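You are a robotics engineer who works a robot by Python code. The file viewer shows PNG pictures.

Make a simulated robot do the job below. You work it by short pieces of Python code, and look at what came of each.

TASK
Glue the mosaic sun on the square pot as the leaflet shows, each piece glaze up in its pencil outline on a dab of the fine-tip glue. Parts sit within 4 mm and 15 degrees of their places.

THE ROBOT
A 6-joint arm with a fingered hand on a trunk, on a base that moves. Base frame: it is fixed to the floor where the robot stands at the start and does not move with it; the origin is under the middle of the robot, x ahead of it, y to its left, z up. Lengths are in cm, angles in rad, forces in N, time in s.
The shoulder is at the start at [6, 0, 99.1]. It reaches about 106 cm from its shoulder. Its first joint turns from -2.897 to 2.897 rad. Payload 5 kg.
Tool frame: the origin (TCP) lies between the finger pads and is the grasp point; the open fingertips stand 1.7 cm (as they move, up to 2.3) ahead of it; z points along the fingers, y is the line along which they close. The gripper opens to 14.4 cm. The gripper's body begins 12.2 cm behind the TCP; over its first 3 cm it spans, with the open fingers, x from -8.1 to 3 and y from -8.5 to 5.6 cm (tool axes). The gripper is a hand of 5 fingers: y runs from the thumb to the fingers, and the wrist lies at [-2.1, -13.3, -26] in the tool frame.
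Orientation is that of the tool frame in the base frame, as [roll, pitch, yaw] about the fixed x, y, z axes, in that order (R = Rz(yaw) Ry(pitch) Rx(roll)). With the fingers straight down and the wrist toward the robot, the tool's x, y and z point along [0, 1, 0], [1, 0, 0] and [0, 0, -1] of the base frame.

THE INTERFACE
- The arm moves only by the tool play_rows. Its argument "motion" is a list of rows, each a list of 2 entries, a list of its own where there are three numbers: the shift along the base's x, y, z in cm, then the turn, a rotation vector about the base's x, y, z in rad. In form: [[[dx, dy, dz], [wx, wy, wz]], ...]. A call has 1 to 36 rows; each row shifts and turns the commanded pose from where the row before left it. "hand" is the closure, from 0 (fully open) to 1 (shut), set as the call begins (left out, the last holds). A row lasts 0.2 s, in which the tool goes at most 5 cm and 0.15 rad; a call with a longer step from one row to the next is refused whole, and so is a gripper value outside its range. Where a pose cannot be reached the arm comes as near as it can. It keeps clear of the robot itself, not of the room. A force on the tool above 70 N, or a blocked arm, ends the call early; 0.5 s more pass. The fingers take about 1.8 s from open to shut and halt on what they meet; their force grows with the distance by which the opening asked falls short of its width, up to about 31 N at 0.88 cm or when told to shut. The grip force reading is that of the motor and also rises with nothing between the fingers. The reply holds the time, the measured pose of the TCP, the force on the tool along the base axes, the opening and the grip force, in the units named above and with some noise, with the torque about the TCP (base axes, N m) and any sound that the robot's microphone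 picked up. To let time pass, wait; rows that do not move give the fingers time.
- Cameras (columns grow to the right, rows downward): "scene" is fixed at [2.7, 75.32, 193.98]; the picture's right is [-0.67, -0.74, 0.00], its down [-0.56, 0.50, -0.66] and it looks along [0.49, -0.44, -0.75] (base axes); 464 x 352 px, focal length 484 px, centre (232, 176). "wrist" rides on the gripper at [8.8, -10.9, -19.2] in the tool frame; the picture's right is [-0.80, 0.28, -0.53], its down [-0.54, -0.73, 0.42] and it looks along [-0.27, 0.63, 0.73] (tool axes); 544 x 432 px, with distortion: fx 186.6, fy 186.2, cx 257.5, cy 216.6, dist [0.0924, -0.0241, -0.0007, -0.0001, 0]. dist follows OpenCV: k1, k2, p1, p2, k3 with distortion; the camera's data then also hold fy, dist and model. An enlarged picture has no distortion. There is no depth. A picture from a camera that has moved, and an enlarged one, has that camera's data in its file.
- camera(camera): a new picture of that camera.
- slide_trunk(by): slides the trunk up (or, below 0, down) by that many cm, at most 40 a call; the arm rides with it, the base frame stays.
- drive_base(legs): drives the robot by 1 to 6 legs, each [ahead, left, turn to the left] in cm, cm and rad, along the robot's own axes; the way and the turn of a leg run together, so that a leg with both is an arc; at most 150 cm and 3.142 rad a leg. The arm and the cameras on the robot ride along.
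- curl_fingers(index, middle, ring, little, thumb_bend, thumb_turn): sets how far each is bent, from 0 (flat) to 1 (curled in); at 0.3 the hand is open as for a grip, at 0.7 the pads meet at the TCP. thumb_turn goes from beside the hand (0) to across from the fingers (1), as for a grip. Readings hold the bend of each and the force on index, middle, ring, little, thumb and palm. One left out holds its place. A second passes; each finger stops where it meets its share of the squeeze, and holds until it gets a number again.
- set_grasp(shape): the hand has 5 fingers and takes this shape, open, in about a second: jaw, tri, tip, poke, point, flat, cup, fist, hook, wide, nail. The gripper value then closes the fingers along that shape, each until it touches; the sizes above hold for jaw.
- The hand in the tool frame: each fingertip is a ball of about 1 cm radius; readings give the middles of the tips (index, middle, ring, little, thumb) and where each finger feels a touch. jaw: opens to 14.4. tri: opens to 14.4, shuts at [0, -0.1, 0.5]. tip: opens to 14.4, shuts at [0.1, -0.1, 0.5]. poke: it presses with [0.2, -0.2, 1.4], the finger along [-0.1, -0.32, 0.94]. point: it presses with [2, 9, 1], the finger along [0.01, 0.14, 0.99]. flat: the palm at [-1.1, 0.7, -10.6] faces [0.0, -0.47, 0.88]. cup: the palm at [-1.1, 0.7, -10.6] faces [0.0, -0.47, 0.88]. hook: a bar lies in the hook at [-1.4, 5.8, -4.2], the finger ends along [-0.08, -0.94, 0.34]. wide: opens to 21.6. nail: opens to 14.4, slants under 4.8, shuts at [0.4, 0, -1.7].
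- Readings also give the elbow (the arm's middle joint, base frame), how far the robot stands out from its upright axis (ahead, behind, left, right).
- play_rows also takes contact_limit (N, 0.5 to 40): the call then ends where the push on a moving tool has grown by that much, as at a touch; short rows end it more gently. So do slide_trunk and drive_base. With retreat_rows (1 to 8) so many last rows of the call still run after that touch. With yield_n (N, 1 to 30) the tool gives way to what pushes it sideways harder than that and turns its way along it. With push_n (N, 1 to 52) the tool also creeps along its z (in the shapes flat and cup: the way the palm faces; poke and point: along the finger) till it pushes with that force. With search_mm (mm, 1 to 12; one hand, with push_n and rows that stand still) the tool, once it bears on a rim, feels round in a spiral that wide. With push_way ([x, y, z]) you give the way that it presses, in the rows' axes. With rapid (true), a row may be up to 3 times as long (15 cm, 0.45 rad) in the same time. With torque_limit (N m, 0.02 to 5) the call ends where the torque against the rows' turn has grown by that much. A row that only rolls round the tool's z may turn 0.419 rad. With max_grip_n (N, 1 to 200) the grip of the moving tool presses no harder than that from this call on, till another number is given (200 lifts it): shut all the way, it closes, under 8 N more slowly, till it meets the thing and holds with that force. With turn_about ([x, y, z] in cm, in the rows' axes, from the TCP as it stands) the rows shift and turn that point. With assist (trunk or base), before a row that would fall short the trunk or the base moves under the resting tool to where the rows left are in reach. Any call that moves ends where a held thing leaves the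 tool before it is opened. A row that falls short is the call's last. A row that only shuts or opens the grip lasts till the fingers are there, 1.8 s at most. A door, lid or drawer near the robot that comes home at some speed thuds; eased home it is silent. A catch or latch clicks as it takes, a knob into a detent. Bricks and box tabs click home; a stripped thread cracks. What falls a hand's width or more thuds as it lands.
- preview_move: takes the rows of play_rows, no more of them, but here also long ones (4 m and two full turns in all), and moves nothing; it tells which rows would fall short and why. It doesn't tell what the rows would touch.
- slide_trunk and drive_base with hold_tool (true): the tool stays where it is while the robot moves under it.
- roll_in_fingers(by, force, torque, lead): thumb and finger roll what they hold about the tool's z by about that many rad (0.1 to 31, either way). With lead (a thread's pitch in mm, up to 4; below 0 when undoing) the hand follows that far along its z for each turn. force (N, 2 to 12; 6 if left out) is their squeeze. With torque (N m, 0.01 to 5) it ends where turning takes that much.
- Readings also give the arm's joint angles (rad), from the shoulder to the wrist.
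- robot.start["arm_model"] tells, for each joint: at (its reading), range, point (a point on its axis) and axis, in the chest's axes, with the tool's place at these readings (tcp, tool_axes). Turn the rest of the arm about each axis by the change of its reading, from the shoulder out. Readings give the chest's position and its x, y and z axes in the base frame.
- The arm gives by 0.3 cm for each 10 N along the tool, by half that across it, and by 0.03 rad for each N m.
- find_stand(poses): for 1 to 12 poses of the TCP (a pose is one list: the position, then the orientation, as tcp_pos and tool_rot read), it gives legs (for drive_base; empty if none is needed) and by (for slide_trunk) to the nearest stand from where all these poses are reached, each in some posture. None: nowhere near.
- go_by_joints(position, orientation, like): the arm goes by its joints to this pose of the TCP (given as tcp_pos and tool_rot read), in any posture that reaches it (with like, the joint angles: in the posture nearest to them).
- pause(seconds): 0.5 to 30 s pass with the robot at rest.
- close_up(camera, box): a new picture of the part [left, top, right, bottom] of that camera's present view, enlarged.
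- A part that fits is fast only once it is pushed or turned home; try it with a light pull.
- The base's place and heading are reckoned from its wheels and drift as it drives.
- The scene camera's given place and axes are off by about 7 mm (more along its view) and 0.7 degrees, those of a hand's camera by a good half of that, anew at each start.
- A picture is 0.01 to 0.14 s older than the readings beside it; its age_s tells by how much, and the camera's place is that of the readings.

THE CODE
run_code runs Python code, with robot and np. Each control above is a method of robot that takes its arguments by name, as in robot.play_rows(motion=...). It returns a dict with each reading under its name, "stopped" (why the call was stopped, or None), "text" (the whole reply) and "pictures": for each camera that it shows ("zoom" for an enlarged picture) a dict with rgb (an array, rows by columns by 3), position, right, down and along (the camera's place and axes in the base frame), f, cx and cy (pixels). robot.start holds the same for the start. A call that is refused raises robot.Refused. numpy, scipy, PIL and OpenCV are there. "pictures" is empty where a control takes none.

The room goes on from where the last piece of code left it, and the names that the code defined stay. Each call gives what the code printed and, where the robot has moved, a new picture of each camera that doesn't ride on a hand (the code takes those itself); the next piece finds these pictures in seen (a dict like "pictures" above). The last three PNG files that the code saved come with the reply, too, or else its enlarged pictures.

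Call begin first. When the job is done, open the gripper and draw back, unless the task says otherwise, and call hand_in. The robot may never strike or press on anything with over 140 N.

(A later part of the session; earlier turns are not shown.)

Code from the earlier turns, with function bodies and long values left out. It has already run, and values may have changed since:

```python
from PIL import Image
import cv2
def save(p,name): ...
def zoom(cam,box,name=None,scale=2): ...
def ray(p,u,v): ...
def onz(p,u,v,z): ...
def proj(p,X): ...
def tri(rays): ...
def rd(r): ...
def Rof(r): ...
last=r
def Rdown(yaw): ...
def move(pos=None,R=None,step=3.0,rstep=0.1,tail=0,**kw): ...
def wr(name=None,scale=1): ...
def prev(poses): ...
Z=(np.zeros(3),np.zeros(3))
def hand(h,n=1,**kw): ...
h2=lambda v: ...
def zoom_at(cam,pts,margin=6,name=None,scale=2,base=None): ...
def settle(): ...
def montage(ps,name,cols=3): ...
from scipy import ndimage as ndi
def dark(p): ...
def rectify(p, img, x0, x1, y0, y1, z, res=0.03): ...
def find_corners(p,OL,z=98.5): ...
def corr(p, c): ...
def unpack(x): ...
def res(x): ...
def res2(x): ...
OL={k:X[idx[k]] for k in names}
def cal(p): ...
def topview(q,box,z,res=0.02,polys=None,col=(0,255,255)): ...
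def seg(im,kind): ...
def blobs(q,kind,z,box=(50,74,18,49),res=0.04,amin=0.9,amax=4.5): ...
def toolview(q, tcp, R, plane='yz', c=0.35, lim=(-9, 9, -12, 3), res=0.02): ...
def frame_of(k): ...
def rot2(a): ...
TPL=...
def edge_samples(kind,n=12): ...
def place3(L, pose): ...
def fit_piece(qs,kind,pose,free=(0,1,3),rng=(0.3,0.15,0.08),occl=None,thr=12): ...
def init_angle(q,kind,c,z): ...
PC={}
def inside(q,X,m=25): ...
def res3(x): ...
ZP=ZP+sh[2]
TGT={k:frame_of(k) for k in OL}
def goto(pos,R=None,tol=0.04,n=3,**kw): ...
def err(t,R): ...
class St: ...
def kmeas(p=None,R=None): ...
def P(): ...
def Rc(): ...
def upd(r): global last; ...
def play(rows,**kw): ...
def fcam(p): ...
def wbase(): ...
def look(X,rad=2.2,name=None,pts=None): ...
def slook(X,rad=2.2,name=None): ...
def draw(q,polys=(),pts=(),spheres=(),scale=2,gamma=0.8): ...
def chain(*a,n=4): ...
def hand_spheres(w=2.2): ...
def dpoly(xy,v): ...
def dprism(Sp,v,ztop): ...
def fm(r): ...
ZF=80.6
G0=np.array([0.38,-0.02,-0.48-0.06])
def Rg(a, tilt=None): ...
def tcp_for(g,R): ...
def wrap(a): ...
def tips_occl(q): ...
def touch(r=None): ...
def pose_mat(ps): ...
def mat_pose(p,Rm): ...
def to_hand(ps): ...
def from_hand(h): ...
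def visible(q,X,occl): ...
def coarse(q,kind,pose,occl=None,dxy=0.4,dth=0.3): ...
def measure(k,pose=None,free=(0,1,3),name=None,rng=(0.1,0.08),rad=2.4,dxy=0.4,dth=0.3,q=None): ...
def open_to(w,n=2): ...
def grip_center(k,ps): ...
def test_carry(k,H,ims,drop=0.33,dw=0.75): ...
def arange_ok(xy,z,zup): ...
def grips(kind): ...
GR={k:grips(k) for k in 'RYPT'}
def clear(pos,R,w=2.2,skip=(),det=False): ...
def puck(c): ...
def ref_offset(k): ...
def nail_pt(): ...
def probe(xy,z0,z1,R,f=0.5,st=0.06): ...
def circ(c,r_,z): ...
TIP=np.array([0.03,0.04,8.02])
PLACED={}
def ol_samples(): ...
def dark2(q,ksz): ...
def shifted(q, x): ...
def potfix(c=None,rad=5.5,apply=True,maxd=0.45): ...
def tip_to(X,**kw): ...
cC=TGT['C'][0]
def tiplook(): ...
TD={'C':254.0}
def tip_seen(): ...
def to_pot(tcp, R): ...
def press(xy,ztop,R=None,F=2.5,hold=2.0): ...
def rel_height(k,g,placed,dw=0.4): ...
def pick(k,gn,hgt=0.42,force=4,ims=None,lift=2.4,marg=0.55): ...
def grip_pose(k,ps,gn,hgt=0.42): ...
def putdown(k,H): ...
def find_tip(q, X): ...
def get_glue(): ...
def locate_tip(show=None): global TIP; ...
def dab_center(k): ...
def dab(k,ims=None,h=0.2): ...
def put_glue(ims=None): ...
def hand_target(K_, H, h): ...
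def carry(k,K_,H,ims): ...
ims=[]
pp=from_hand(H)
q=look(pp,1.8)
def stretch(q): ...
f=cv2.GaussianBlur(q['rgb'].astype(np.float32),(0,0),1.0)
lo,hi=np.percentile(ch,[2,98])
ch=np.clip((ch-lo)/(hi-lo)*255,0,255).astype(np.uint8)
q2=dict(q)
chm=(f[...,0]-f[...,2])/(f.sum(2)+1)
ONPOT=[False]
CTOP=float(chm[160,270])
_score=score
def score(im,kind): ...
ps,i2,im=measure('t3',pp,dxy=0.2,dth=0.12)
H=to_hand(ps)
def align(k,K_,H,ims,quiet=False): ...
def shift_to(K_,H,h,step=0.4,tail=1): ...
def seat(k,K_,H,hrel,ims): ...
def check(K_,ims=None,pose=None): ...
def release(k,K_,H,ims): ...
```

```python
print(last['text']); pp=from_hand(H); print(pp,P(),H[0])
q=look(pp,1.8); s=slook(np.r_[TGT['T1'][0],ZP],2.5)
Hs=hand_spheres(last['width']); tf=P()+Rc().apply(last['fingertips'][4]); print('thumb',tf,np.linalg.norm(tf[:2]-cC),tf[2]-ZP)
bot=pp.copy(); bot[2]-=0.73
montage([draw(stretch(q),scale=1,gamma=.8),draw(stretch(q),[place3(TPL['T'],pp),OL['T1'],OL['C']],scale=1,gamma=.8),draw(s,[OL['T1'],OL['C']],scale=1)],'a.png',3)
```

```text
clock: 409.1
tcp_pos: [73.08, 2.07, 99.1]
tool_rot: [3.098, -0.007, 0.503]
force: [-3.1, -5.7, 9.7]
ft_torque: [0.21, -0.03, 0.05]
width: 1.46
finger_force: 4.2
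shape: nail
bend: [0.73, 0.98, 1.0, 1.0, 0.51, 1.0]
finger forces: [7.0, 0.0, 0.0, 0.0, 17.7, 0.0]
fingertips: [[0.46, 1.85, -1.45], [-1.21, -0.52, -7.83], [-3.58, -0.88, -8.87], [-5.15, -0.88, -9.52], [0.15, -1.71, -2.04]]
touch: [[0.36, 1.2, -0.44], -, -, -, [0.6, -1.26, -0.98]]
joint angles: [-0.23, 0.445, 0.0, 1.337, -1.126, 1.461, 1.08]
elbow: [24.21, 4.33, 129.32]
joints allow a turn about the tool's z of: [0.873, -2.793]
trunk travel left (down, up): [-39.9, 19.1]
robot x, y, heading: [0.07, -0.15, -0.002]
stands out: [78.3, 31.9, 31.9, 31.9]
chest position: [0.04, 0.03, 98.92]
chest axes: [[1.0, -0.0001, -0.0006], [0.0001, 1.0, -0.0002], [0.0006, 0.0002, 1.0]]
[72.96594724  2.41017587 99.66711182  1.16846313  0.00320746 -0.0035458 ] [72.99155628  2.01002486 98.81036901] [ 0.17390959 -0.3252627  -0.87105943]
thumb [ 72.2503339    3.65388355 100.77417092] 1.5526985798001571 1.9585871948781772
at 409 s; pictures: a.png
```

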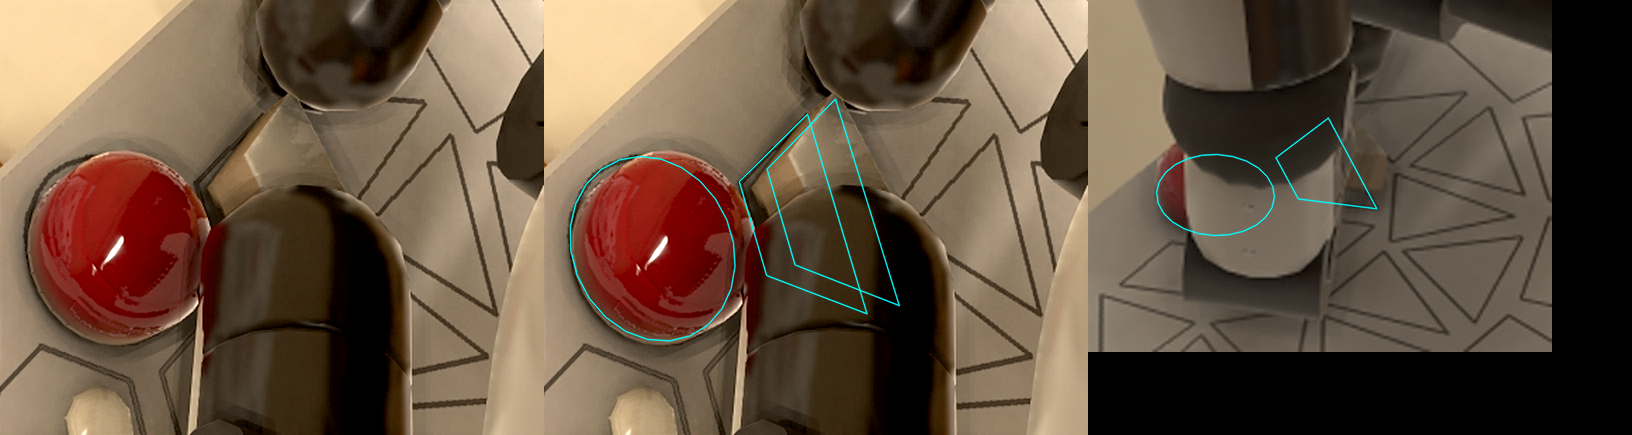

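```python
for i in range(4):
    r=play([((0,0,0.15),(0,0,0)),Z,Z]); print(r['mean force'],r['finger forces'],r['fingertips'][0],r['fingertips'][4],touch(),r['width'])
    if r['mean force'][2]<0.7 and r['finger forces'][4]<5.5: break
info,q=potfix(TGT['T1'][0],rad=5); print(info)
ONPOT[0]=True; pp=from_hand(H); ps,i2,im=measure('t3',pp,dxy=0.4,dth=0.3); ONPOT[0]=False; print(ps,i2,TGT['T1'])
q=look(pp,1.8); s=slook(np.r_[TGT['T1'][0],ZP],2.5)
montage([draw(stretch(q),scale=1,gamma=.8),draw(stretch(q),[place3(TPL['T'],ps),OL['T1'],OL['C']],scale=1,gamma=.8),draw(s,[place3(TPL['T'],ps)],scale=1)],'a.png',3)
```

```text
[-2.29, -5.17, 8.21] [6.2, 0.1, 0.1, 0.0, 15.8, 0.0] [0.46, 1.85, -1.45] [0.15, -1.71, -2.04] ['touch: [[0.4, 1.17, -0.49], -, -, -, [0.6, -1.28, -1.04]]'] 1.46
[-2.93, -4.29, 6.65] [5.4, 0.1, 0.0, 0.0, 13.5, 0.0] [0.42, 1.83, -1.49] [0.15, -1.71, -2.04] ['touch: [[0.38, 1.15, -0.4], -, -, -, [0.58, -1.28, -0.93]]'] 1.41
[-2.34, -3.24, 5.38] [4.9, 0.0, 0.0, 0.0, 11.2, 0.1] [0.42, 1.83, -1.49] [0.24, -1.83, -1.87] ['touch: [[0.39, 1.18, -0.47], -, -, -, [0.55, -1.21, -0.9]]'] 1.38
[-2.47, -2.96, 4.09] [4.6, 0.0, 0.0, 0.1, 9.7, 0.0] [0.41, 1.78, -1.58] [0.24, -1.83, -1.87] ['touch: [[0.4, 1.14, -0.56], -, -, -, [0.65, -1.23, -0.79]]'] 1.39
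{'x': [0.05, 0.1, -0.28], 'r': [-0.001, 0.0, -0.0], 'n': 201, 'of': 234, 'rms': 0.001, 'good': True}
[73.06402129  2.3164728  99.92033759  1.28054999  0.00218791 -0.00387401] {'n': 17, 'of': 48, 'rms': 0.007, 'grow': -0.007} (array([72.98054394,  2.20222025]), np.float64(1.1668768226338648))
at 412 s; pictures: scene, a.png
```

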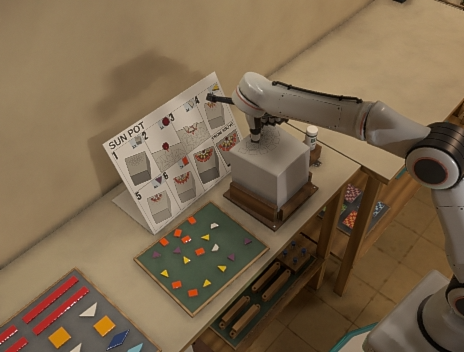

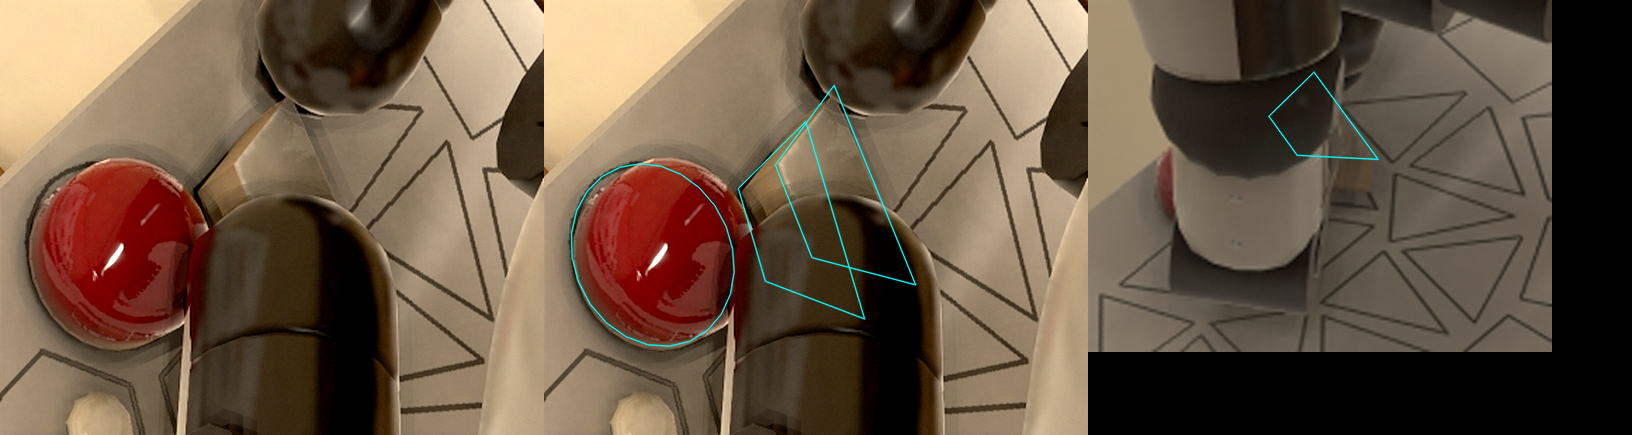

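```python
for i in range(5):
    r=play([((-0.03,-0.04,0.2),(0,0,0)),Z,Z]); print(r['mean force'],r['finger forces'],r['fingertips'][0],r['fingertips'][4],touch(),r['width'])
    if r['mean force'][2]<0.6 and r['finger forces'][4]<5.0: break
info,q=potfix(TGT['T1'][0],rad=5); print(info,P())
H0=(np.array([0.17,-0.1,-0.87]),H[1]); pp=from_hand(H)
ONPOT[0]=True; ps,i2,im=measure('t3',pp,dxy=0.4,dth=0.3); ONPOT[0]=False; print(ps,i2,TGT['T1'])
q=look(pp,1.6); s=slook(np.r_[TGT['T1'][0],ZP],2.5)
montage([draw(stretch(q),scale=1,gamma=.8),draw(stretch(q),[place3(TPL['T'],ps),OL['T1'],OL['C']],scale=1,gamma=.8),draw(s,[place3(TPL['T'],ps)],scale=1)],'a.png',3)
```

```text
[-0.7, -1.1, 2.78] [4.1, 0.0, 0.1, 0.1, 6.5, 0.0] [0.41, 1.78, -1.58] [0.3, -1.97, -1.85] ['touch: [[0.35, 1.14, -0.59], -, -, -, [0.53, -1.22, -0.73]]'] 1.37
[0.18, -0.67, 0.27] [3.1, 0.0, 0.1, 0.1, 3.0, 0.0] [0.34, 1.6, -1.63] [0.39, -2.01, -1.78] ['touch: [[0.32, 1.03, -0.74], -, -, -, [0.23, -1.17, -0.72]]'] 1.38
{'x': [0.07, 0.12, -0.12], 'r': [-0.002, 0.002, -0.0], 'n': 193, 'of': 232, 'rms': 0.001, 'good': True} [73.09570001  2.19396383 99.32343185]
[ 73.06335431   2.67735809 100.17911583   1.18780883   0.00019474  -0.00183417] {'n': 19, 'of': 48, 'rms': 0.005, 'grow': 0.028} (array([72.98054394,  2.20222025]), np.float64(1.1668768226338648))
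at 414 s; pictures: scene, a.png
```

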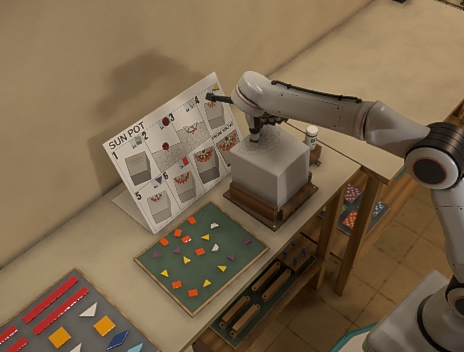

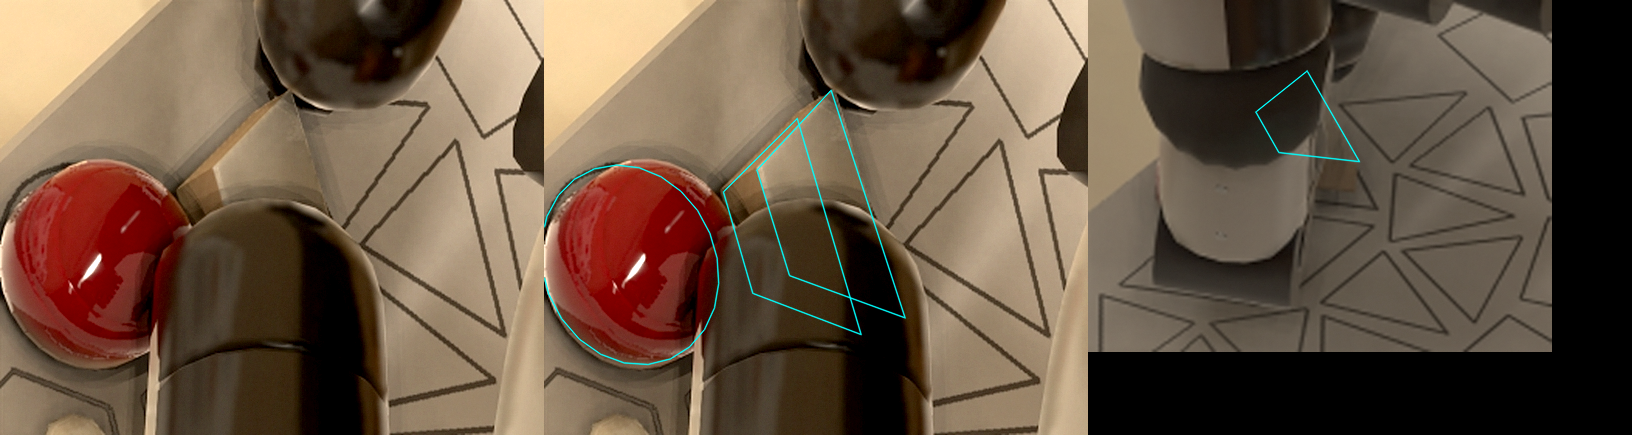

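```python
H=to_hand(ps)
def guarded(K_,H,hmin,st=0.08):
    r=play([Z,Z,Z]); f0=np.array(r['finger forces'])[[0,4]]; F0=r['mean force'][2]; h=from_hand(H)[2]-0.73-ZP; hit=False
    while h>hmin+0.005:
        d=min(st,h-hmin); r=play([((0,0,-d),(0,0,0)),Z,Z]); h-=d; f=np.array(r['finger forces'])[[0,4]]; Fz=r['mean force'][2]
        if Fz>1.0 or (Fz>0.55 and np.abs(f-f0).max()>0.7): hit=True; break
    print(' down to h',round(h,2),'hit',hit,r['mean force'],f0,r['finger forces'],touch()); return hit,h
def seat(k,K_,H,hrel,ims,hmin=0.0,turn=True):
    if turn: t,R=hand_target(K_,H,hrel+0.55); move(t,R,step=0.6,tail=1); H=align(k,K_,H,None)
    for i in range(4):
        shift_to(K_,H,hrel+0.2); H=align(k,K_,H,None)
        if np.linalg.norm(align.off)<0.07: break
    assert np.linalg.norm(align.off)<0.15
    hit,h=guarded(K_,H,hmin); H=align(k,K_,H,ims)
    return H,hit
ims=[]; move(P()+[0,-0.2,0.15]); H,hit=seat('t3','T1',H,0.45,ims,turn=False); montage(ims,'a.png',2); print(last['clock'])
```

```text
align [-0.08, -0.04, -0.04] 211 | hand [ 0.01  0.01 -0.01] 19 0.005 0.027 | off [-0.09 -0.04] h 0.61 0.6 1.38
 align [-0.0, -0.03, -0.02] 203 | hand [-0.    0.    0.01] 20 0.006 0.027 | off [ 0.   -0.04] h 0.63 0.9 1.38
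 down to h 0.39 hit True [-0.42, -0.87, 1.77] [2.9 3.1] [3.5, 0.1, 0.0, 0.1, 5.7, 0.0] ['touch: [[0.42, 1.04, -0.73], -, -, -, [0.47, -1.31, -0.73]]']
 align [-0.06, 0.07, 0.05] 201 | hand [ 0.02 -0.02 -0.01] 19 0.003 0.018 | off [-0.03  0.02] h 0.46 0.6 1.38
418.4
at 418 s; pictures: scene, a.png
```

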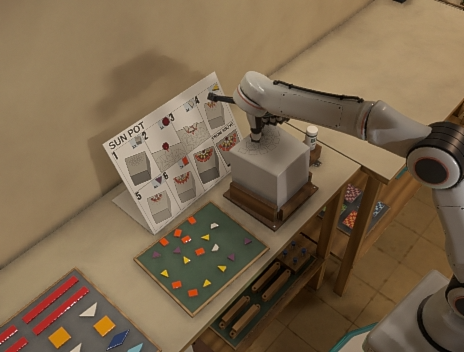

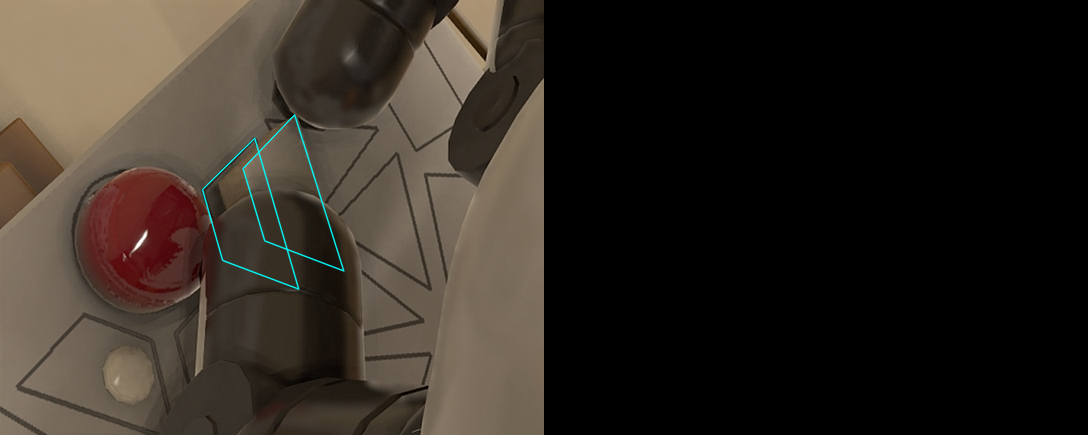

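```python
play([((0,0,0.12),(0,0,0)),Z]); ims=[]; ps=release('t3','T1',H,ims); ims.append(draw(stretch(measure.q),scale=1)); montage(ims,'a.png',2)
```

```text
released at 420.8 glue age 51
 check T1 off [0.09 0.1 ] 6.5 {'n': 27, 'of': 48, 'rms': 0.01, 'grow': 0.003} True
at 422 s; pictures: scene, a.png
```

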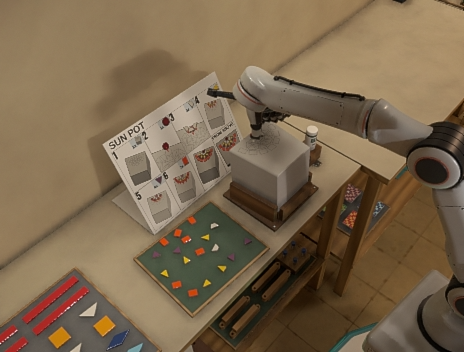

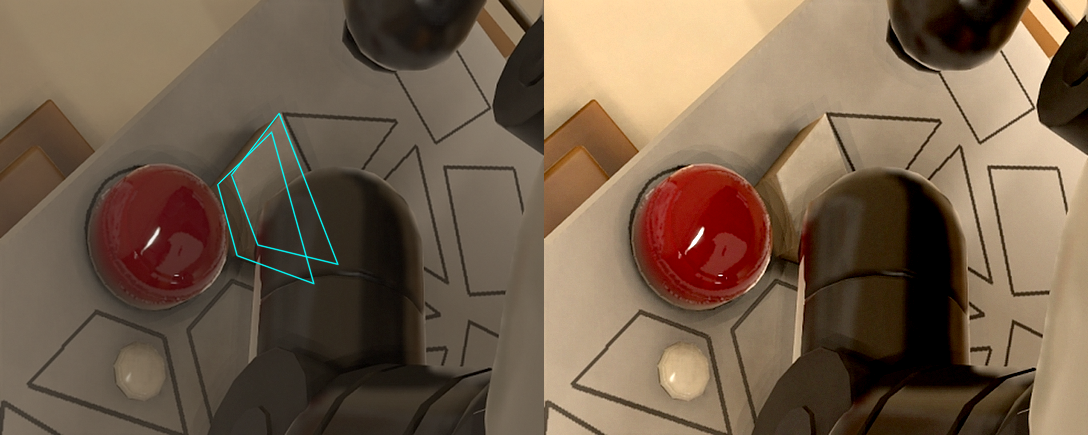

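```python
move(P()+[0,0,1.5],step=1.5); move(P()+[0,-3,0.5],Rg(np.radians(-20),0),rstep=0.14)
def check2(K_,ims,free=(0,1,3),pose=None,scene=True):
    c,th=TGT[K_]; p0=PLACED[K_] if pose is None else pose; ONPOT[0]=True
    info,q=potfix(c+Rc().apply([1.5,0,0])[:2],rad=5); ps,i2,im=measure(K_,p0,dxy=0.32,dth=0.21); q=measure.q
    p6,i6=fit_piece([q],K_[0],ps,free=(0,1,2,3,4,5),rng=(0.1,0.08),occl=[tips_occl(q)]); ONPOT[0]=False
    print(' check',K_,'off',(ps[:2]-c).round(2),round(np.degrees(wrap(ps[3]-th)),1),i2,'| 6dof',(p6-ps).round(2),i6['n'])
    bot=ps.copy(); bot[2]-=0.73
    ims.append(draw(q,[place3(TPL[K_[0]],ps)],scale=1))
    if scene: ims.append(draw(slook(ps,2.0),[place3(TPL[K_[0]],ps)],scale=1))
    return ps,i2
ims=[]; ps,i2=check2('T1',ims); ims+=[draw(stretch(measure.q),scale=1),draw(stretch(slook(ps,2.0)),scale=1)]; montage(ims,'a.png',2); print(last['clock'])
```

```text
check T1 off [-0.13  0.4 ] 4.5 {'n': 25, 'of': 48, 'rms': 0.003, 'grow': -0.011} | 6dof [ 0.01  0.12  0.32  0.14  0.19 -0.38] 27
424.1
at 424 s; pictures: scene, a.png
```

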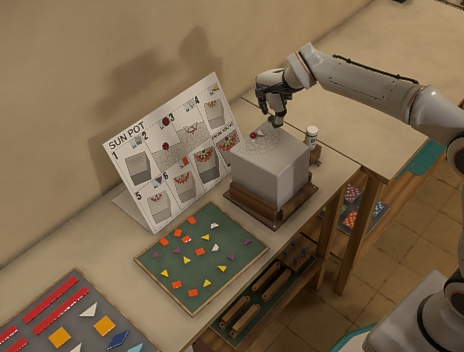

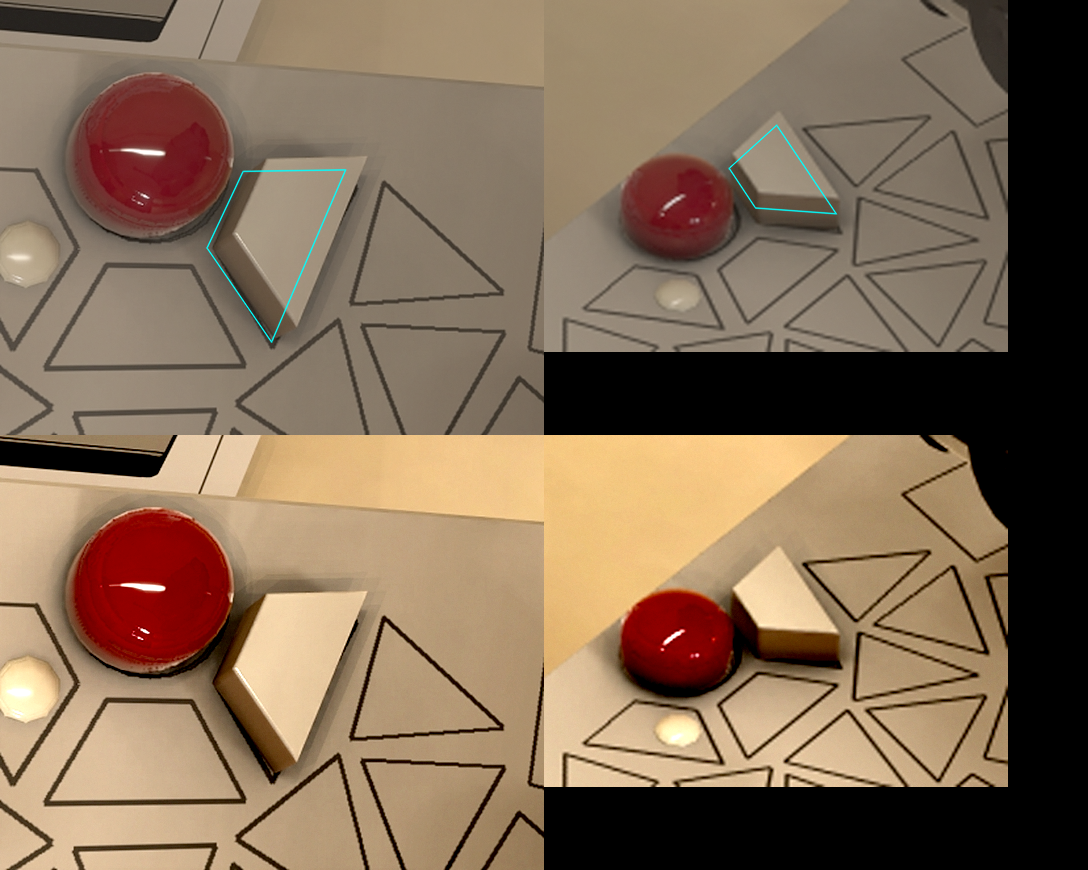

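```python
q=measure.q; s=slook(ps,2.0)
Xs=[]
for w,sc_ in [((368,157),(235,111)),((295,327),(294,198)),((233,233),(216,193)),((265,158),(189,152))]:
    X_,e=tri([ray(q,*w),ray(s,*sc_)]); Xs.append(X_); print(X_.round(2),round(X_[2]-ZP,2),np.round(e,2),onz(q,*w,ZP+0.73).round(2))
print(OL['T1'].round(2))
```

```text
[74.07  1.29 99.52] 0.7 [0.01 0.01] [74.05  1.3  99.55]
[71.68  2.14 99.61] 0.79 [0.01 0.01] [71.68  2.11 99.55]
[72.75  3.04 99.53] 0.71 [0.01 0.01] [72.75  3.05 99.55]
[73.75  2.76 99.65] 0.83 [0.01 0.01] [73.79  2.74 99.55]
[[73.87  1.14 98.82]
 [71.6   2.12 98.82]
 [72.71  2.99 98.82]
 [73.74  2.56 98.82]]
at 424 s; pictures: 982_zoom.png
```

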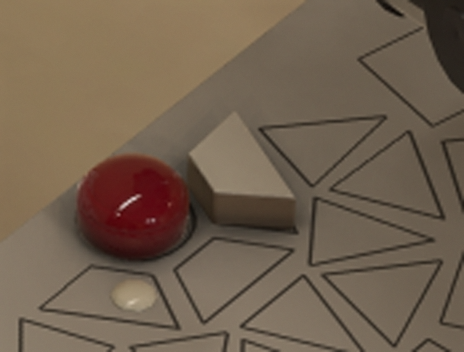

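```python
PLACED['T1']=np.r_[np.mean(Xs,0)[:2],ZP+0.73,TGT['T1'][1]+0.08,0,0]
def press(xy,ztop,R=None,F=2.0,hold=1.5):
    R=Rc() if R is None else R
    n=nail_pt()+[0.3,-0.2,0]; move(np.r_[xy,ztop+0.7]-R.apply(n),R,step=1.2); potfix(np.array(xy)+Rc().apply([1.5,-1,0])[:2],rad=5); move(np.r_[xy,ztop+0.15]-Rc().apply(n),step=0.35); z=ztop+0.15; first=None
    while z>ztop-0.4:
        r=play([((0,0,-0.07),(0,0,0))]); z-=0.07; f=r['finger forces'][0]+r['finger forces'][4]
        if f>0.4 and first is None: first=z-ztop
        if f>F: break
    r=upd(robot.pause(seconds=hold)); print(' press: first',None if first is None else round(first,2),'end',round(z-ztop,2),r['finger forces'],r['force'],touch())
    move(P()+[0,0,0.7],step=0.35)
press(PLACED['T1'][:2]+rot2(TGT['T1'][1])@[-0.15,0],ZP+0.73,Rg(np.radians(-10),0))
ims=[]; move(P()+[0,0,3],step=1.5); ims.append(draw(slook(PLACED['T1'],2.5),[place3(TPL['T'],PLACED['T1'])],scale=1))
k='t2'; H=pick(k,'mt',ims=ims); PC.pop(k); H=carry(k,'T3',H,ims); ims.append(draw(slook(np.r_[TGT['T3'][0],ZP+1],3),[place3(TPL['T'],from_hand(H))],scale=1))
montage(ims,'a.png',3); print(last['clock'])
```

```text
press: first -0.06 end -0.13 [2.2, 0.0, 0.1, 0.1, 0.1, 0.0] [0.2, 0.2, 2.8] ['touch: [[0.89, 1.42, -0.58], -, -, -, -]']
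pick t2 mt -37 {'y4': 0.66, 'y1': 1.17, 't1': 1.78, 'r5': 1.89}
 seen [ 0.05 -0.19 -0.  ] {'n': 28, 'of': 48, 'rms': 0.001, 'grow': 0.005} w 2.12 []
 closed 1.35 ['touch: [[0.52, 1.04, -0.77], -, -, -, [0.39, -1.2, -0.79]]'] [ 0.02  0.09 -0.01] {'n': 23, 'of': 48, 'rms': 0.001, 'grow': 0.0}
 lifted 1.28 None ['touch: [[0.49, 1.03, -0.68], -, -, -, [0.36, -1.19, -0.69]]'] [ 0.01 -0.    0.  ] {'n': 23, 'of': 48, 'rms': 0.002, 'grow': -0.005}
 align [-0.0, 0.01, 0.0] 386 | hand [-0.3   0.02 -0.  ] 16 0.004 0.009 | off [-0.26  0.03] h 1.6 -0.2 1.21
447.5
at 447 s; pictures: scene, a.png
```

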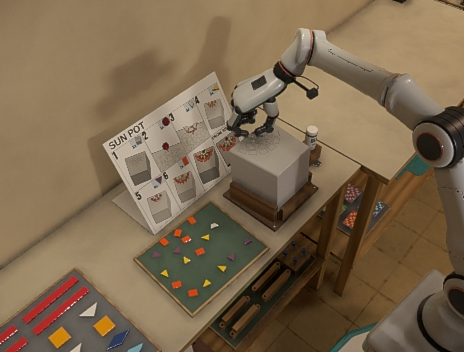

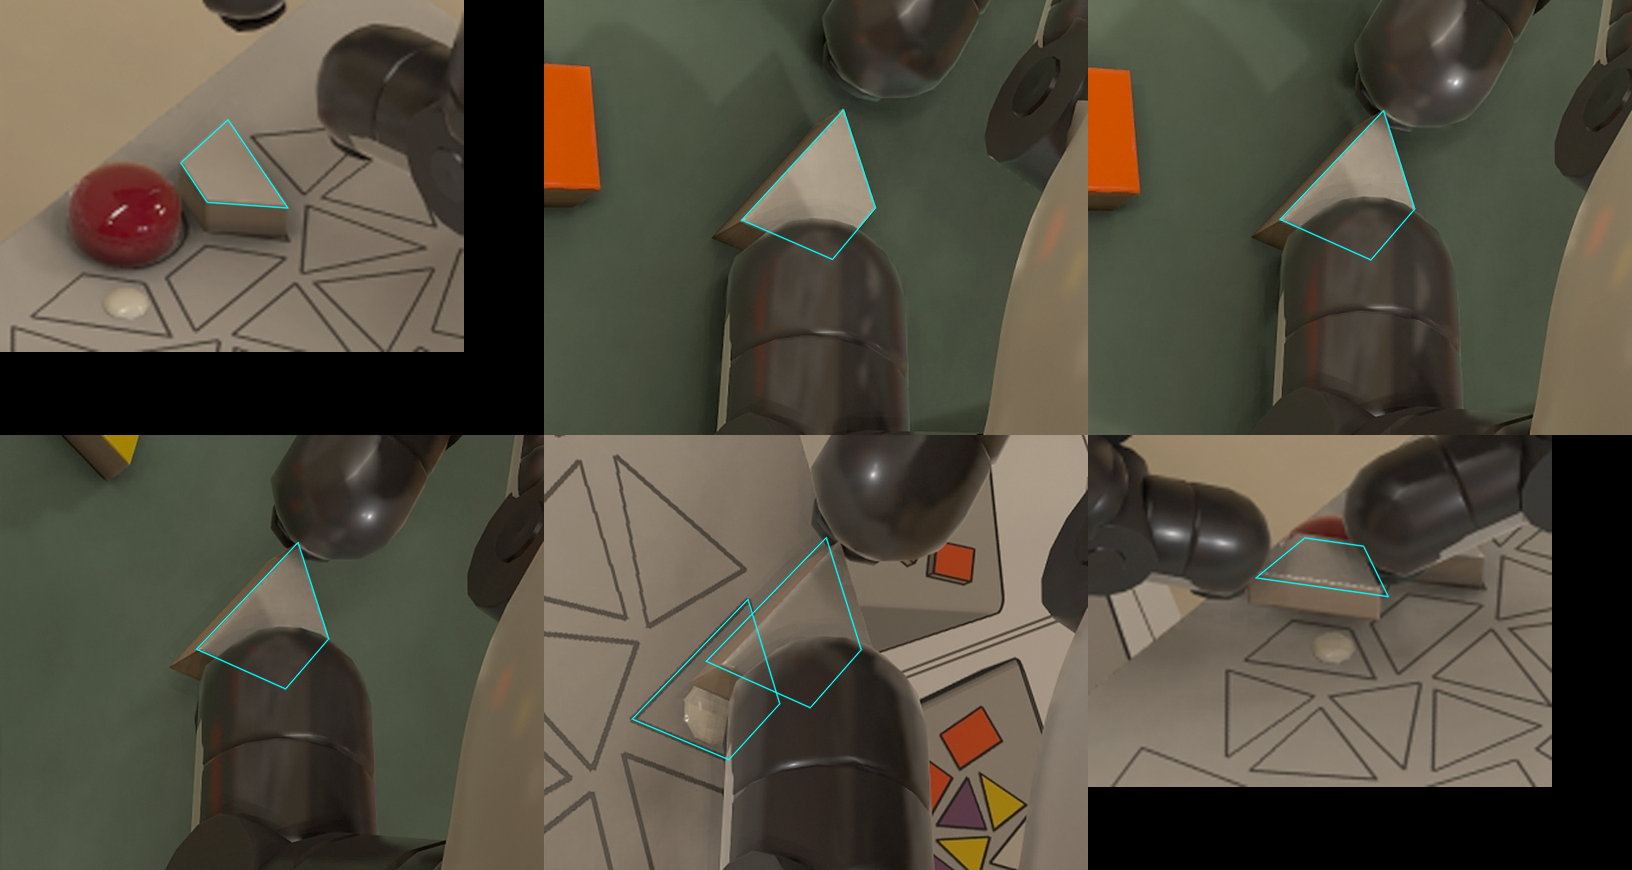

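```python
pp=from_hand(H); pp[:2]-=np.array([-0.3,0.02]); H=to_hand(pp)
def fit3d(qs,kind,pose,dxy=0.24,dth=0.15,TH=0.73):
    L,N=edge_samples(kind,14); pose=np.array(pose,float); pre=[]
    for q in qs:
        pxcm=q['f']/np.linalg.norm(pose[:3]-q['position']); ks=int(pxcm*0.11)//2*2+3
        im=cv2.morphologyEx(q['rgb'],cv2.MORPH_CLOSE,cv2.getStructuringElement(cv2.MORPH_ELLIPSE,(ks,ks)))
        f=cv2.GaussianBlur(im.astype(np.float32),(0,0),1.0); ch=(f[...,0]-f[...,2])/(f.sum(2)+1)/0.03; ll=np.log(f.sum(2)+10)/0.15
        Rm=pose_mat(pose); v=Rm.inv().apply(q['position']-pose[:3]); v/=np.linalg.norm(v); side=N@v[:2]>0.1
        L3=np.r_[np.c_[L,np.zeros(len(L))],np.c_[L[side],np.full(side.sum(),-TH)]]; N3=np.c_[np.r_[N,N[side]],np.zeros(len(L3))]
        ok=visible(q,Rm.apply(L3)+pose[:3],tips_occl(q) if 'tips' in q else q.get('occl')); pre.append((q,ch,ll,L3[ok],N3[ok]))
    def ev(c,ds,ths,w):
        D_=np.stack(np.meshgrid(ds,ds,indexing='ij'),-1).reshape(-1,2); D3=np.c_[D_,np.zeros(len(D_))]; best=(-1,)
        for th in ths:
            ps=c.copy(); ps[3]+=th; Rm=pose_mat(ps); sc=0; n=0
            for q,ch,ll,L3,N3 in pre:
                val=[]
                for sg in (-1,1):
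                    uv=proj(q,(Rm.apply(L3+sg*w*N3)[None]+ps[:3]+D3[:,None]).reshape(-1,3)); val.append([ndi.map_coordinates(I,[uv[:,1],uv[:,0]],order=1,mode='nearest').reshape(len(D3),-1) for I in (ch,ll)])
                g=np.hypot(val[0][0]-val[1][0],val[0][1]-val[1][1]); sc=sc+np.log1p(g*g).sum(1); n+=len(L3)
            j=sc.argmax()
            if sc[j]>best[0]: o=ps.copy(); o[:2]+=D_[j]; best=(sc[j],o,n)
        return best
    b=ev(pose,np.arange(-dxy,dxy+1e-6,0.04),np.arange(-dth,dth+1e-6,0.03),0.045)
    b=ev(b[1],np.arange(-0.04,0.041,0.01),np.arange(-0.03,0.031,0.01),0.02)
    return b[1],dict(n=b[2],rms=0.0,grow=round(float(b[0]/b[2]),2))
_measure=measure
def measure(k,pose=None,**kw):
    if k[0].upper()=='T' and ONPOT[0]:
        q=look(pose,2.0); ps,info=fit3d([q],'T',pose,kw.get('dxy',0.24),kw.get('dth',0.15)); measure.q=q
        return ps,info,draw(q,[place3(TPL['T'],ps)],scale=1)
    r=_measure(k,pose,**kw); return r
ONPOT[0]=True; ps,i2,im=measure('t2',pp); ONPOT[0]=False; print((ps-pp).round(2),i2)
s=slook(pp,2.5); p2,i3=fit3d([s],'T',pp); print((p2-pp).round(2),i3)
p3,i3=fit3d([slook(PLACED['T1'],2.5)],'T',PLACED['T1']); print((p3-PLACED['T1']).round(2),i3)
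montage([draw(stretch(measure.q),[place3(TPL['T'],ps)],scale=1),draw(s,[place3(TPL['T'],ps)],scale=1)],'a.png',2)
```

```text
[-0.12 -0.03  0.    0.    0.    0.  ] {'n': 48, 'rms': 0.0, 'grow': 1.39}
[-0.11  0.03  0.    0.    0.    0.  ] {'n': 70, 'rms': 0.0, 'grow': 1.18}
[-0.08 -0.25  0.   -0.14  0.    0.  ] {'n': 84, 'rms': 0.0, 'grow': 0.25}
at 447 s; pictures: a.png
```

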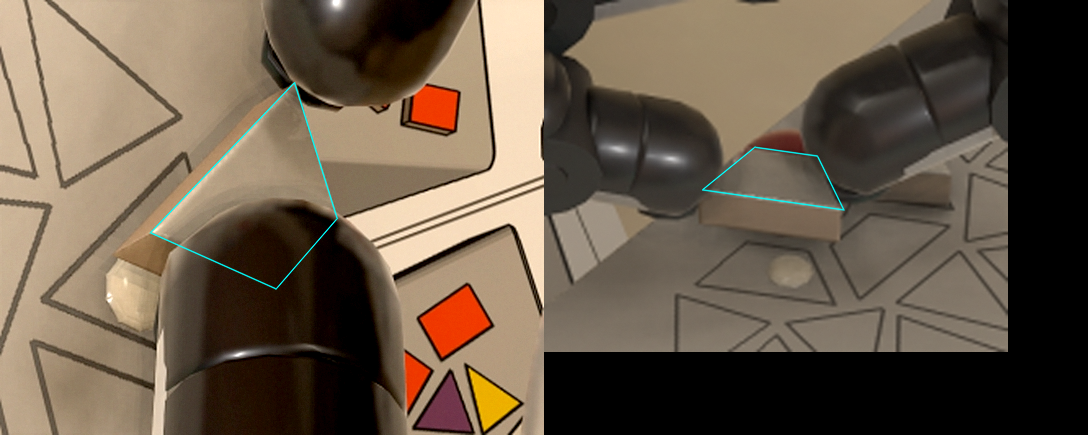

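```python
H=to_hand(ps); ims=[]
H,hit=seat('t2','T3',H,0.45,ims); print(last['clock'])
ims.append(draw(slook(from_hand(H),2.5),[place3(TPL['T'],from_hand(H))],scale=1))
if np.linalg.norm(align.off)<0.15:
    if hit and align.h>0.12: play([((0,0,0.1),(0,0,0)),Z])
    ps=release('t2','T3',H,ims); ims.append(draw(slook(ps,2.5),[place3(TPL['T'],ps)],scale=1))
montage(ims,'a.png',2)
```

```text
align [0.01, 0.01, -0.01] 376 | hand [0. 0. 0.] 51 0.0 1.45 | off [0.02 0.01] h 0.98 0.3 1.21
 align [-0.02, 0.04, 0.02] 368 | hand [0.01 0.01 0.  ] 51 0.0 1.69 | off [-0.01  0.05] h 0.67 0.3 1.21
 down to h 0.03 hit True [0.37, -0.49, 1.29] [3.4 3.5] [4.0, 0.1, 0.0, 0.0, 4.3, 0.1] ['touch: [[0.48, 1.01, -0.54], -, -, -, [0.38, -1.17, -0.69]]']
 align [0.04, -0.05, 0.04] 350 | hand [-0.01  0.02  0.  ] 51 0.0 1.51 | off [-0.01 -0.02] h 0.06 0.2 1.24
455.5
 released at 457.0 glue age 83
 check T3 off [0.03 0.01] 0.6 {'n': 63, 'rms': 0.0, 'grow': 1.37} True
at 458 s; pictures: scene, a.png
```

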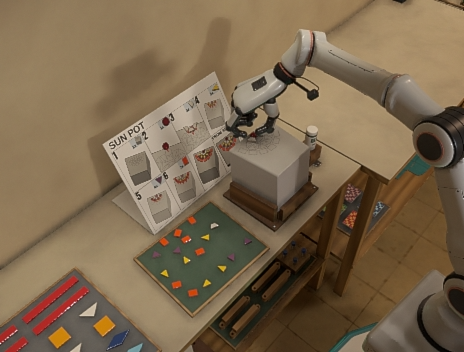

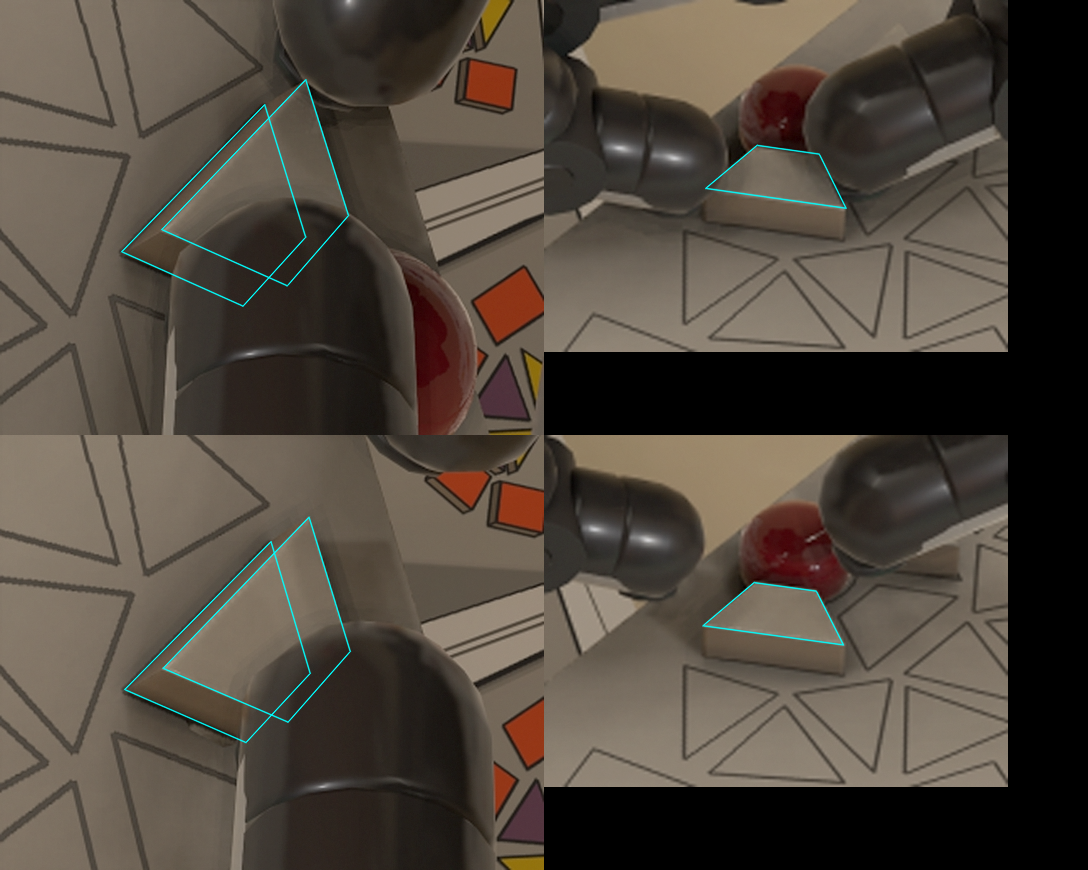

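```python
press(PLACED['T3'][:2]+rot2(TGT['T3'][1])@[-0.15,0],ZP+0.73,Rg(np.radians(55),0))
move(P()+[0,0,3],step=1.5)
def dab(k,ims=None,h=0.2):
    c=dab_center(k); tip_to(np.r_[c,ZP+1.8],step=2); potfix(c+[-0.5,1.5],rad=5); locate_tip()
    tr=lambda z,**kw:move(np.r_[c,ZP+z]-Rc().apply(TIP),**kw)
    tr(1.2,step=0.6,tail=1); info,q=potfix(c+[-0.5,1.5],rad=5); e1=(P()+Rc().apply(TIP))[:2]-c
    tr(0.75,step=0.45,tail=1); info,q=potfix(c+[-0.5,1.5],rad=5); e2=(P()+Rc().apply(TIP))[:2]-c
    r=tr(h,step=0.3,tail=2); TD[k]=r['clock']; info,q=potfix(c+[-0.5,1.5],rad=5); print(' dab',k,e1.round(2),e2.round(2),(P()+Rc().apply(TIP)-np.r_[c,ZP]).round(2),r['force'],r['clock'])
    move(P()+[0,0,1.8-h],step=0.8)
    if ims is not None: ims.append(draw(slook(np.r_[c,ZP],1.6),[],[np.r_[c,ZP+0.05]],scale=1))
ims=[]; get_glue(); dab('T2',ims); ims.append(draw(look(np.r_[TGT['T2'][0],ZP],2.5),scale=1)); montage(ims,'a.png',2)
```

```text
press: first -0.13 end -0.2 [4.4, 0.0, 0.0, 0.0, 0.0, 0.0] [-1.0, 0.6, 4.5] ['touch: [[0.97, 1.32, -0.53], -, -, -, -]']
bottle 2.75 [1.8, 3.1, 0.0, 0.0, 3.7, 0.0] ['touch: [[0.85, 1.43, 0.61], [-0.85, 1.54, 0.62], -, -, [0.03, -1.76, 0.44]]']
 weight [-0.19, -0.21, -0.06] 2.61
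 tip [ 1.95 -0.17  8.02]
Traceback (most recent call last):
  File "code86", line 11, in <module>
    ims=[]; get_glue(); dab('T2',ims); ims.append(draw(look(np.r_[TGT['T2'][0],ZP],2.5),scale=1)); montage(ims,'a.png',2)
                        ~~~^^^^^^^^^^
  File "code86", line 4, in dab
    c=dab_center(k); tip_to(np.r_[c,ZP+1.8],step=2); potfix(c+[-0.5,1.5],rad=5); locate_tip()
                                                                                 ~~~~~~~~~~^^
  File "code71", line 9, in locate_tip
    assert np.linalg.norm(new[:2])<1.2
           ^^^^^^^^^^^^^^^^^^^^^^^^^^^
AssertionError
at 484 s; pictures: scene, 1042_zoom.png, 1061_zoom.png, 1062_zoom.png
```

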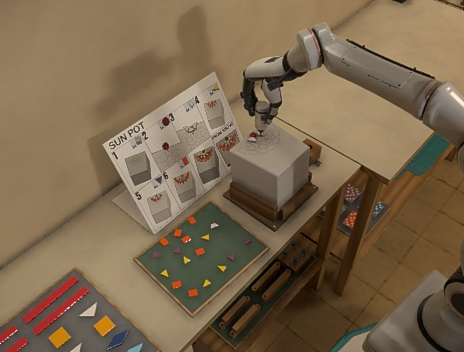

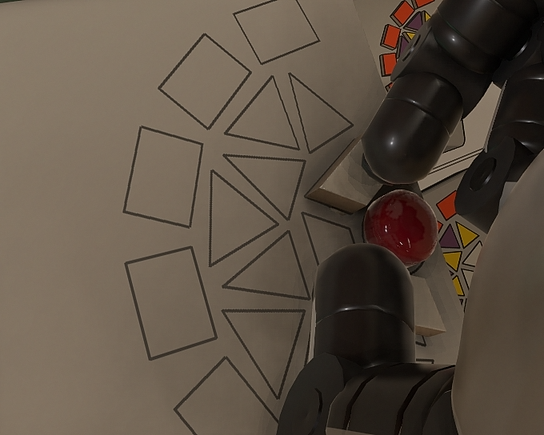

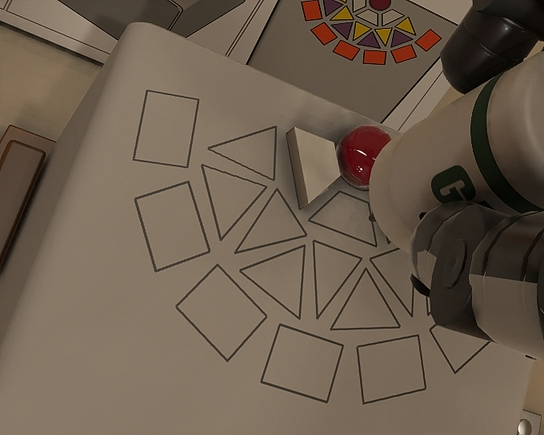

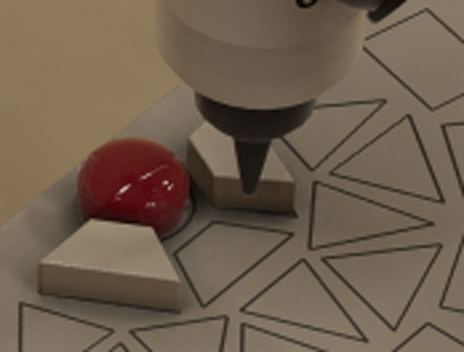

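```python
def calib_tip(ims=None):
    global TIP
    TIP=np.array([0.0,0.15,8.02]); tip_to([64.5,1.5,ZP+2.2],step=3,tail=1); print(potfix(np.array([68.,4.]),rad=5)[0]); locate_tip(ims)
def dab(k,ims=None,h=0.2):
    c=dab_center(k); tip_to(np.r_[c,ZP+1.8],step=2); potfix(c+[-0.5,1.5],rad=5)
    tr=lambda z,**kw:move(np.r_[c,ZP+z]-Rc().apply(TIP),**kw)
    tr(1.2,step=0.6,tail=1); info,q=potfix(c+[-0.5,1.5],rad=5); e1=(P()+Rc().apply(TIP))[:2]-c
    tr(0.75,step=0.45,tail=1); info,q=potfix(c+[-0.5,1.5],rad=5); e2=(P()+Rc().apply(TIP))[:2]-c
    r=tr(h,step=0.3,tail=2); TD[k]=r['clock']; info,q=potfix(c+[-0.5,1.5],rad=5); print(' dab',k,e1.round(2),e2.round(2),(P()+Rc().apply(TIP)-np.r_[c,ZP]).round(2),r['force'],r['clock'])
    move(P()+[0,0,1.8-h],step=0.8)
    if ims is not None: ims.append(draw(slook(np.r_[c,ZP],1.6),[],[np.r_[c,ZP+0.05]],scale=1))
ims=[]; move(P()+[0,0,0.5]); calib_tip(ims); dab('T2',ims); ims.append(draw(look(np.r_[TGT['T2'][0],ZP],2.5),scale=1)); montage(ims,'a.png',2)
```

```text
{'x': [0.0, 0.08, -0.0], 'r': [-0.001, -0.0, -0.0], 'n': 398, 'of': 438, 'rms': 0.001, 'good': True}
 tip [ 0.01 -0.19  8.02]
 dab T2 [ 0.   -0.08] [0.09 0.05] [ 0.01 -0.16  0.2 ] [-0.3, 0.2, 1.0] 489.0
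at 490 s; pictures: scene, a.png
```

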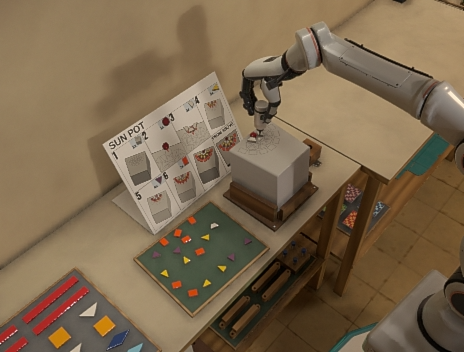

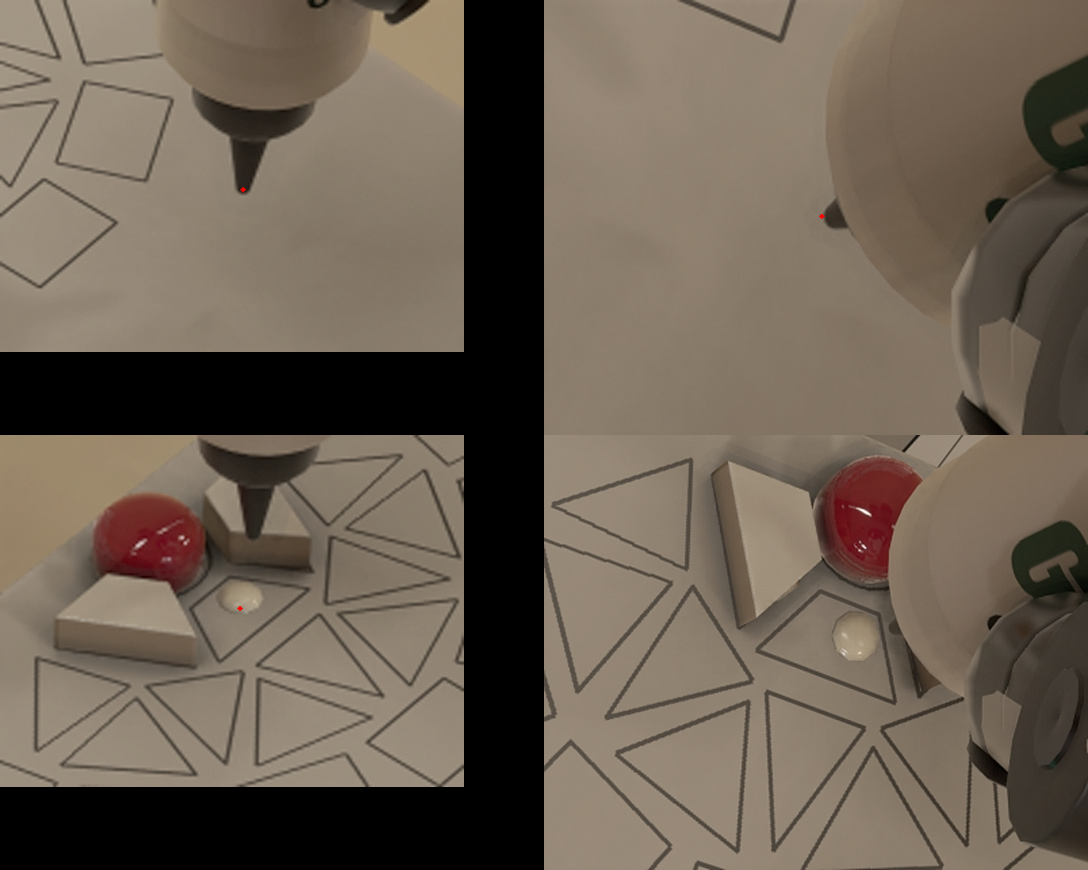

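```python
GX=[None]
def grip_pose(k,ps,gn,hgt=0.42):
    kind=k[0].upper(); c,f,w=GR[kind][gn]
    da,gx=(-0.03,0.25) if (kind=='R' or (kind=='T' and gn[0]=='b')) else ((-0.13,0.3) if gn[1]=='t' else (0.16,0.3))
    if GX[0] is not None: gx=GX[0]
    R=Rg(wrap(ps[3]+f+da)); g=np.r_[ps[:2]+rot2(ps[3])@c,ZF+hgt]
    return g-R.apply([gx,-0.06,G0[2]]),R,w
ims=[]; put_glue(ims); GX[0]=0.45
k='t1'; H=pick(k,'mi',ims=ims); GX[0]=None; PC.pop(k); H=carry(k,'T2',H,ims); ims.append(draw(slook(np.r_[TGT['T2'][0],ZP+1],3),[place3(TPL['T'],from_hand(H))],scale=1))
montage(ims,'a.png',3); print(last['clock'],touch())
```

```text
seat [ 68.96 -16.22  89.73] None [-0.3, 0.12, -0.72] [-0.1, -0.9, -1.3]
pick t1 mi -75 {'y1': -0.11, 'rim': 1.38, 'r5': 1.76, 'r4': 3.16}
 seen [-0.05  0.13  0.  ] {'n': 40, 'of': 48, 'rms': 0.001, 'grow': 0.005} w 2.27 ['touch: [-, -, -, -, [0.26, -3.17, -0.94]]']
 closed 1.33 ['touch: [[0.45, 0.96, -0.78], -, -, -, [0.53, -1.41, -0.8]]'] [ 0.02 -0.01 -0.01] {'n': 29, 'of': 48, 'rms': 0.002, 'grow': 0.005}
 lifted 1.31 None ['touch: [[0.54, 1.11, -0.72], -, -, -, [0.66, -1.27, -0.79]]'] [ 0.    0.03 -0.  ] {'n': 28, 'of': 48, 'rms': 0.002, 'grow': 0.008}
 align [-0.02, -0.0, 0.04] 256 | hand [ 0.04  0.   -0.03] 44 0.0 1.04 | off [-0.   -0.01] h 1.71 -1.8 1.3
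520.9 ['touch: [[0.49, 1.01, -0.62], -, -, -, [0.71, -1.3, -0.7]]']
at 521 s; pictures: scene, a.png
```

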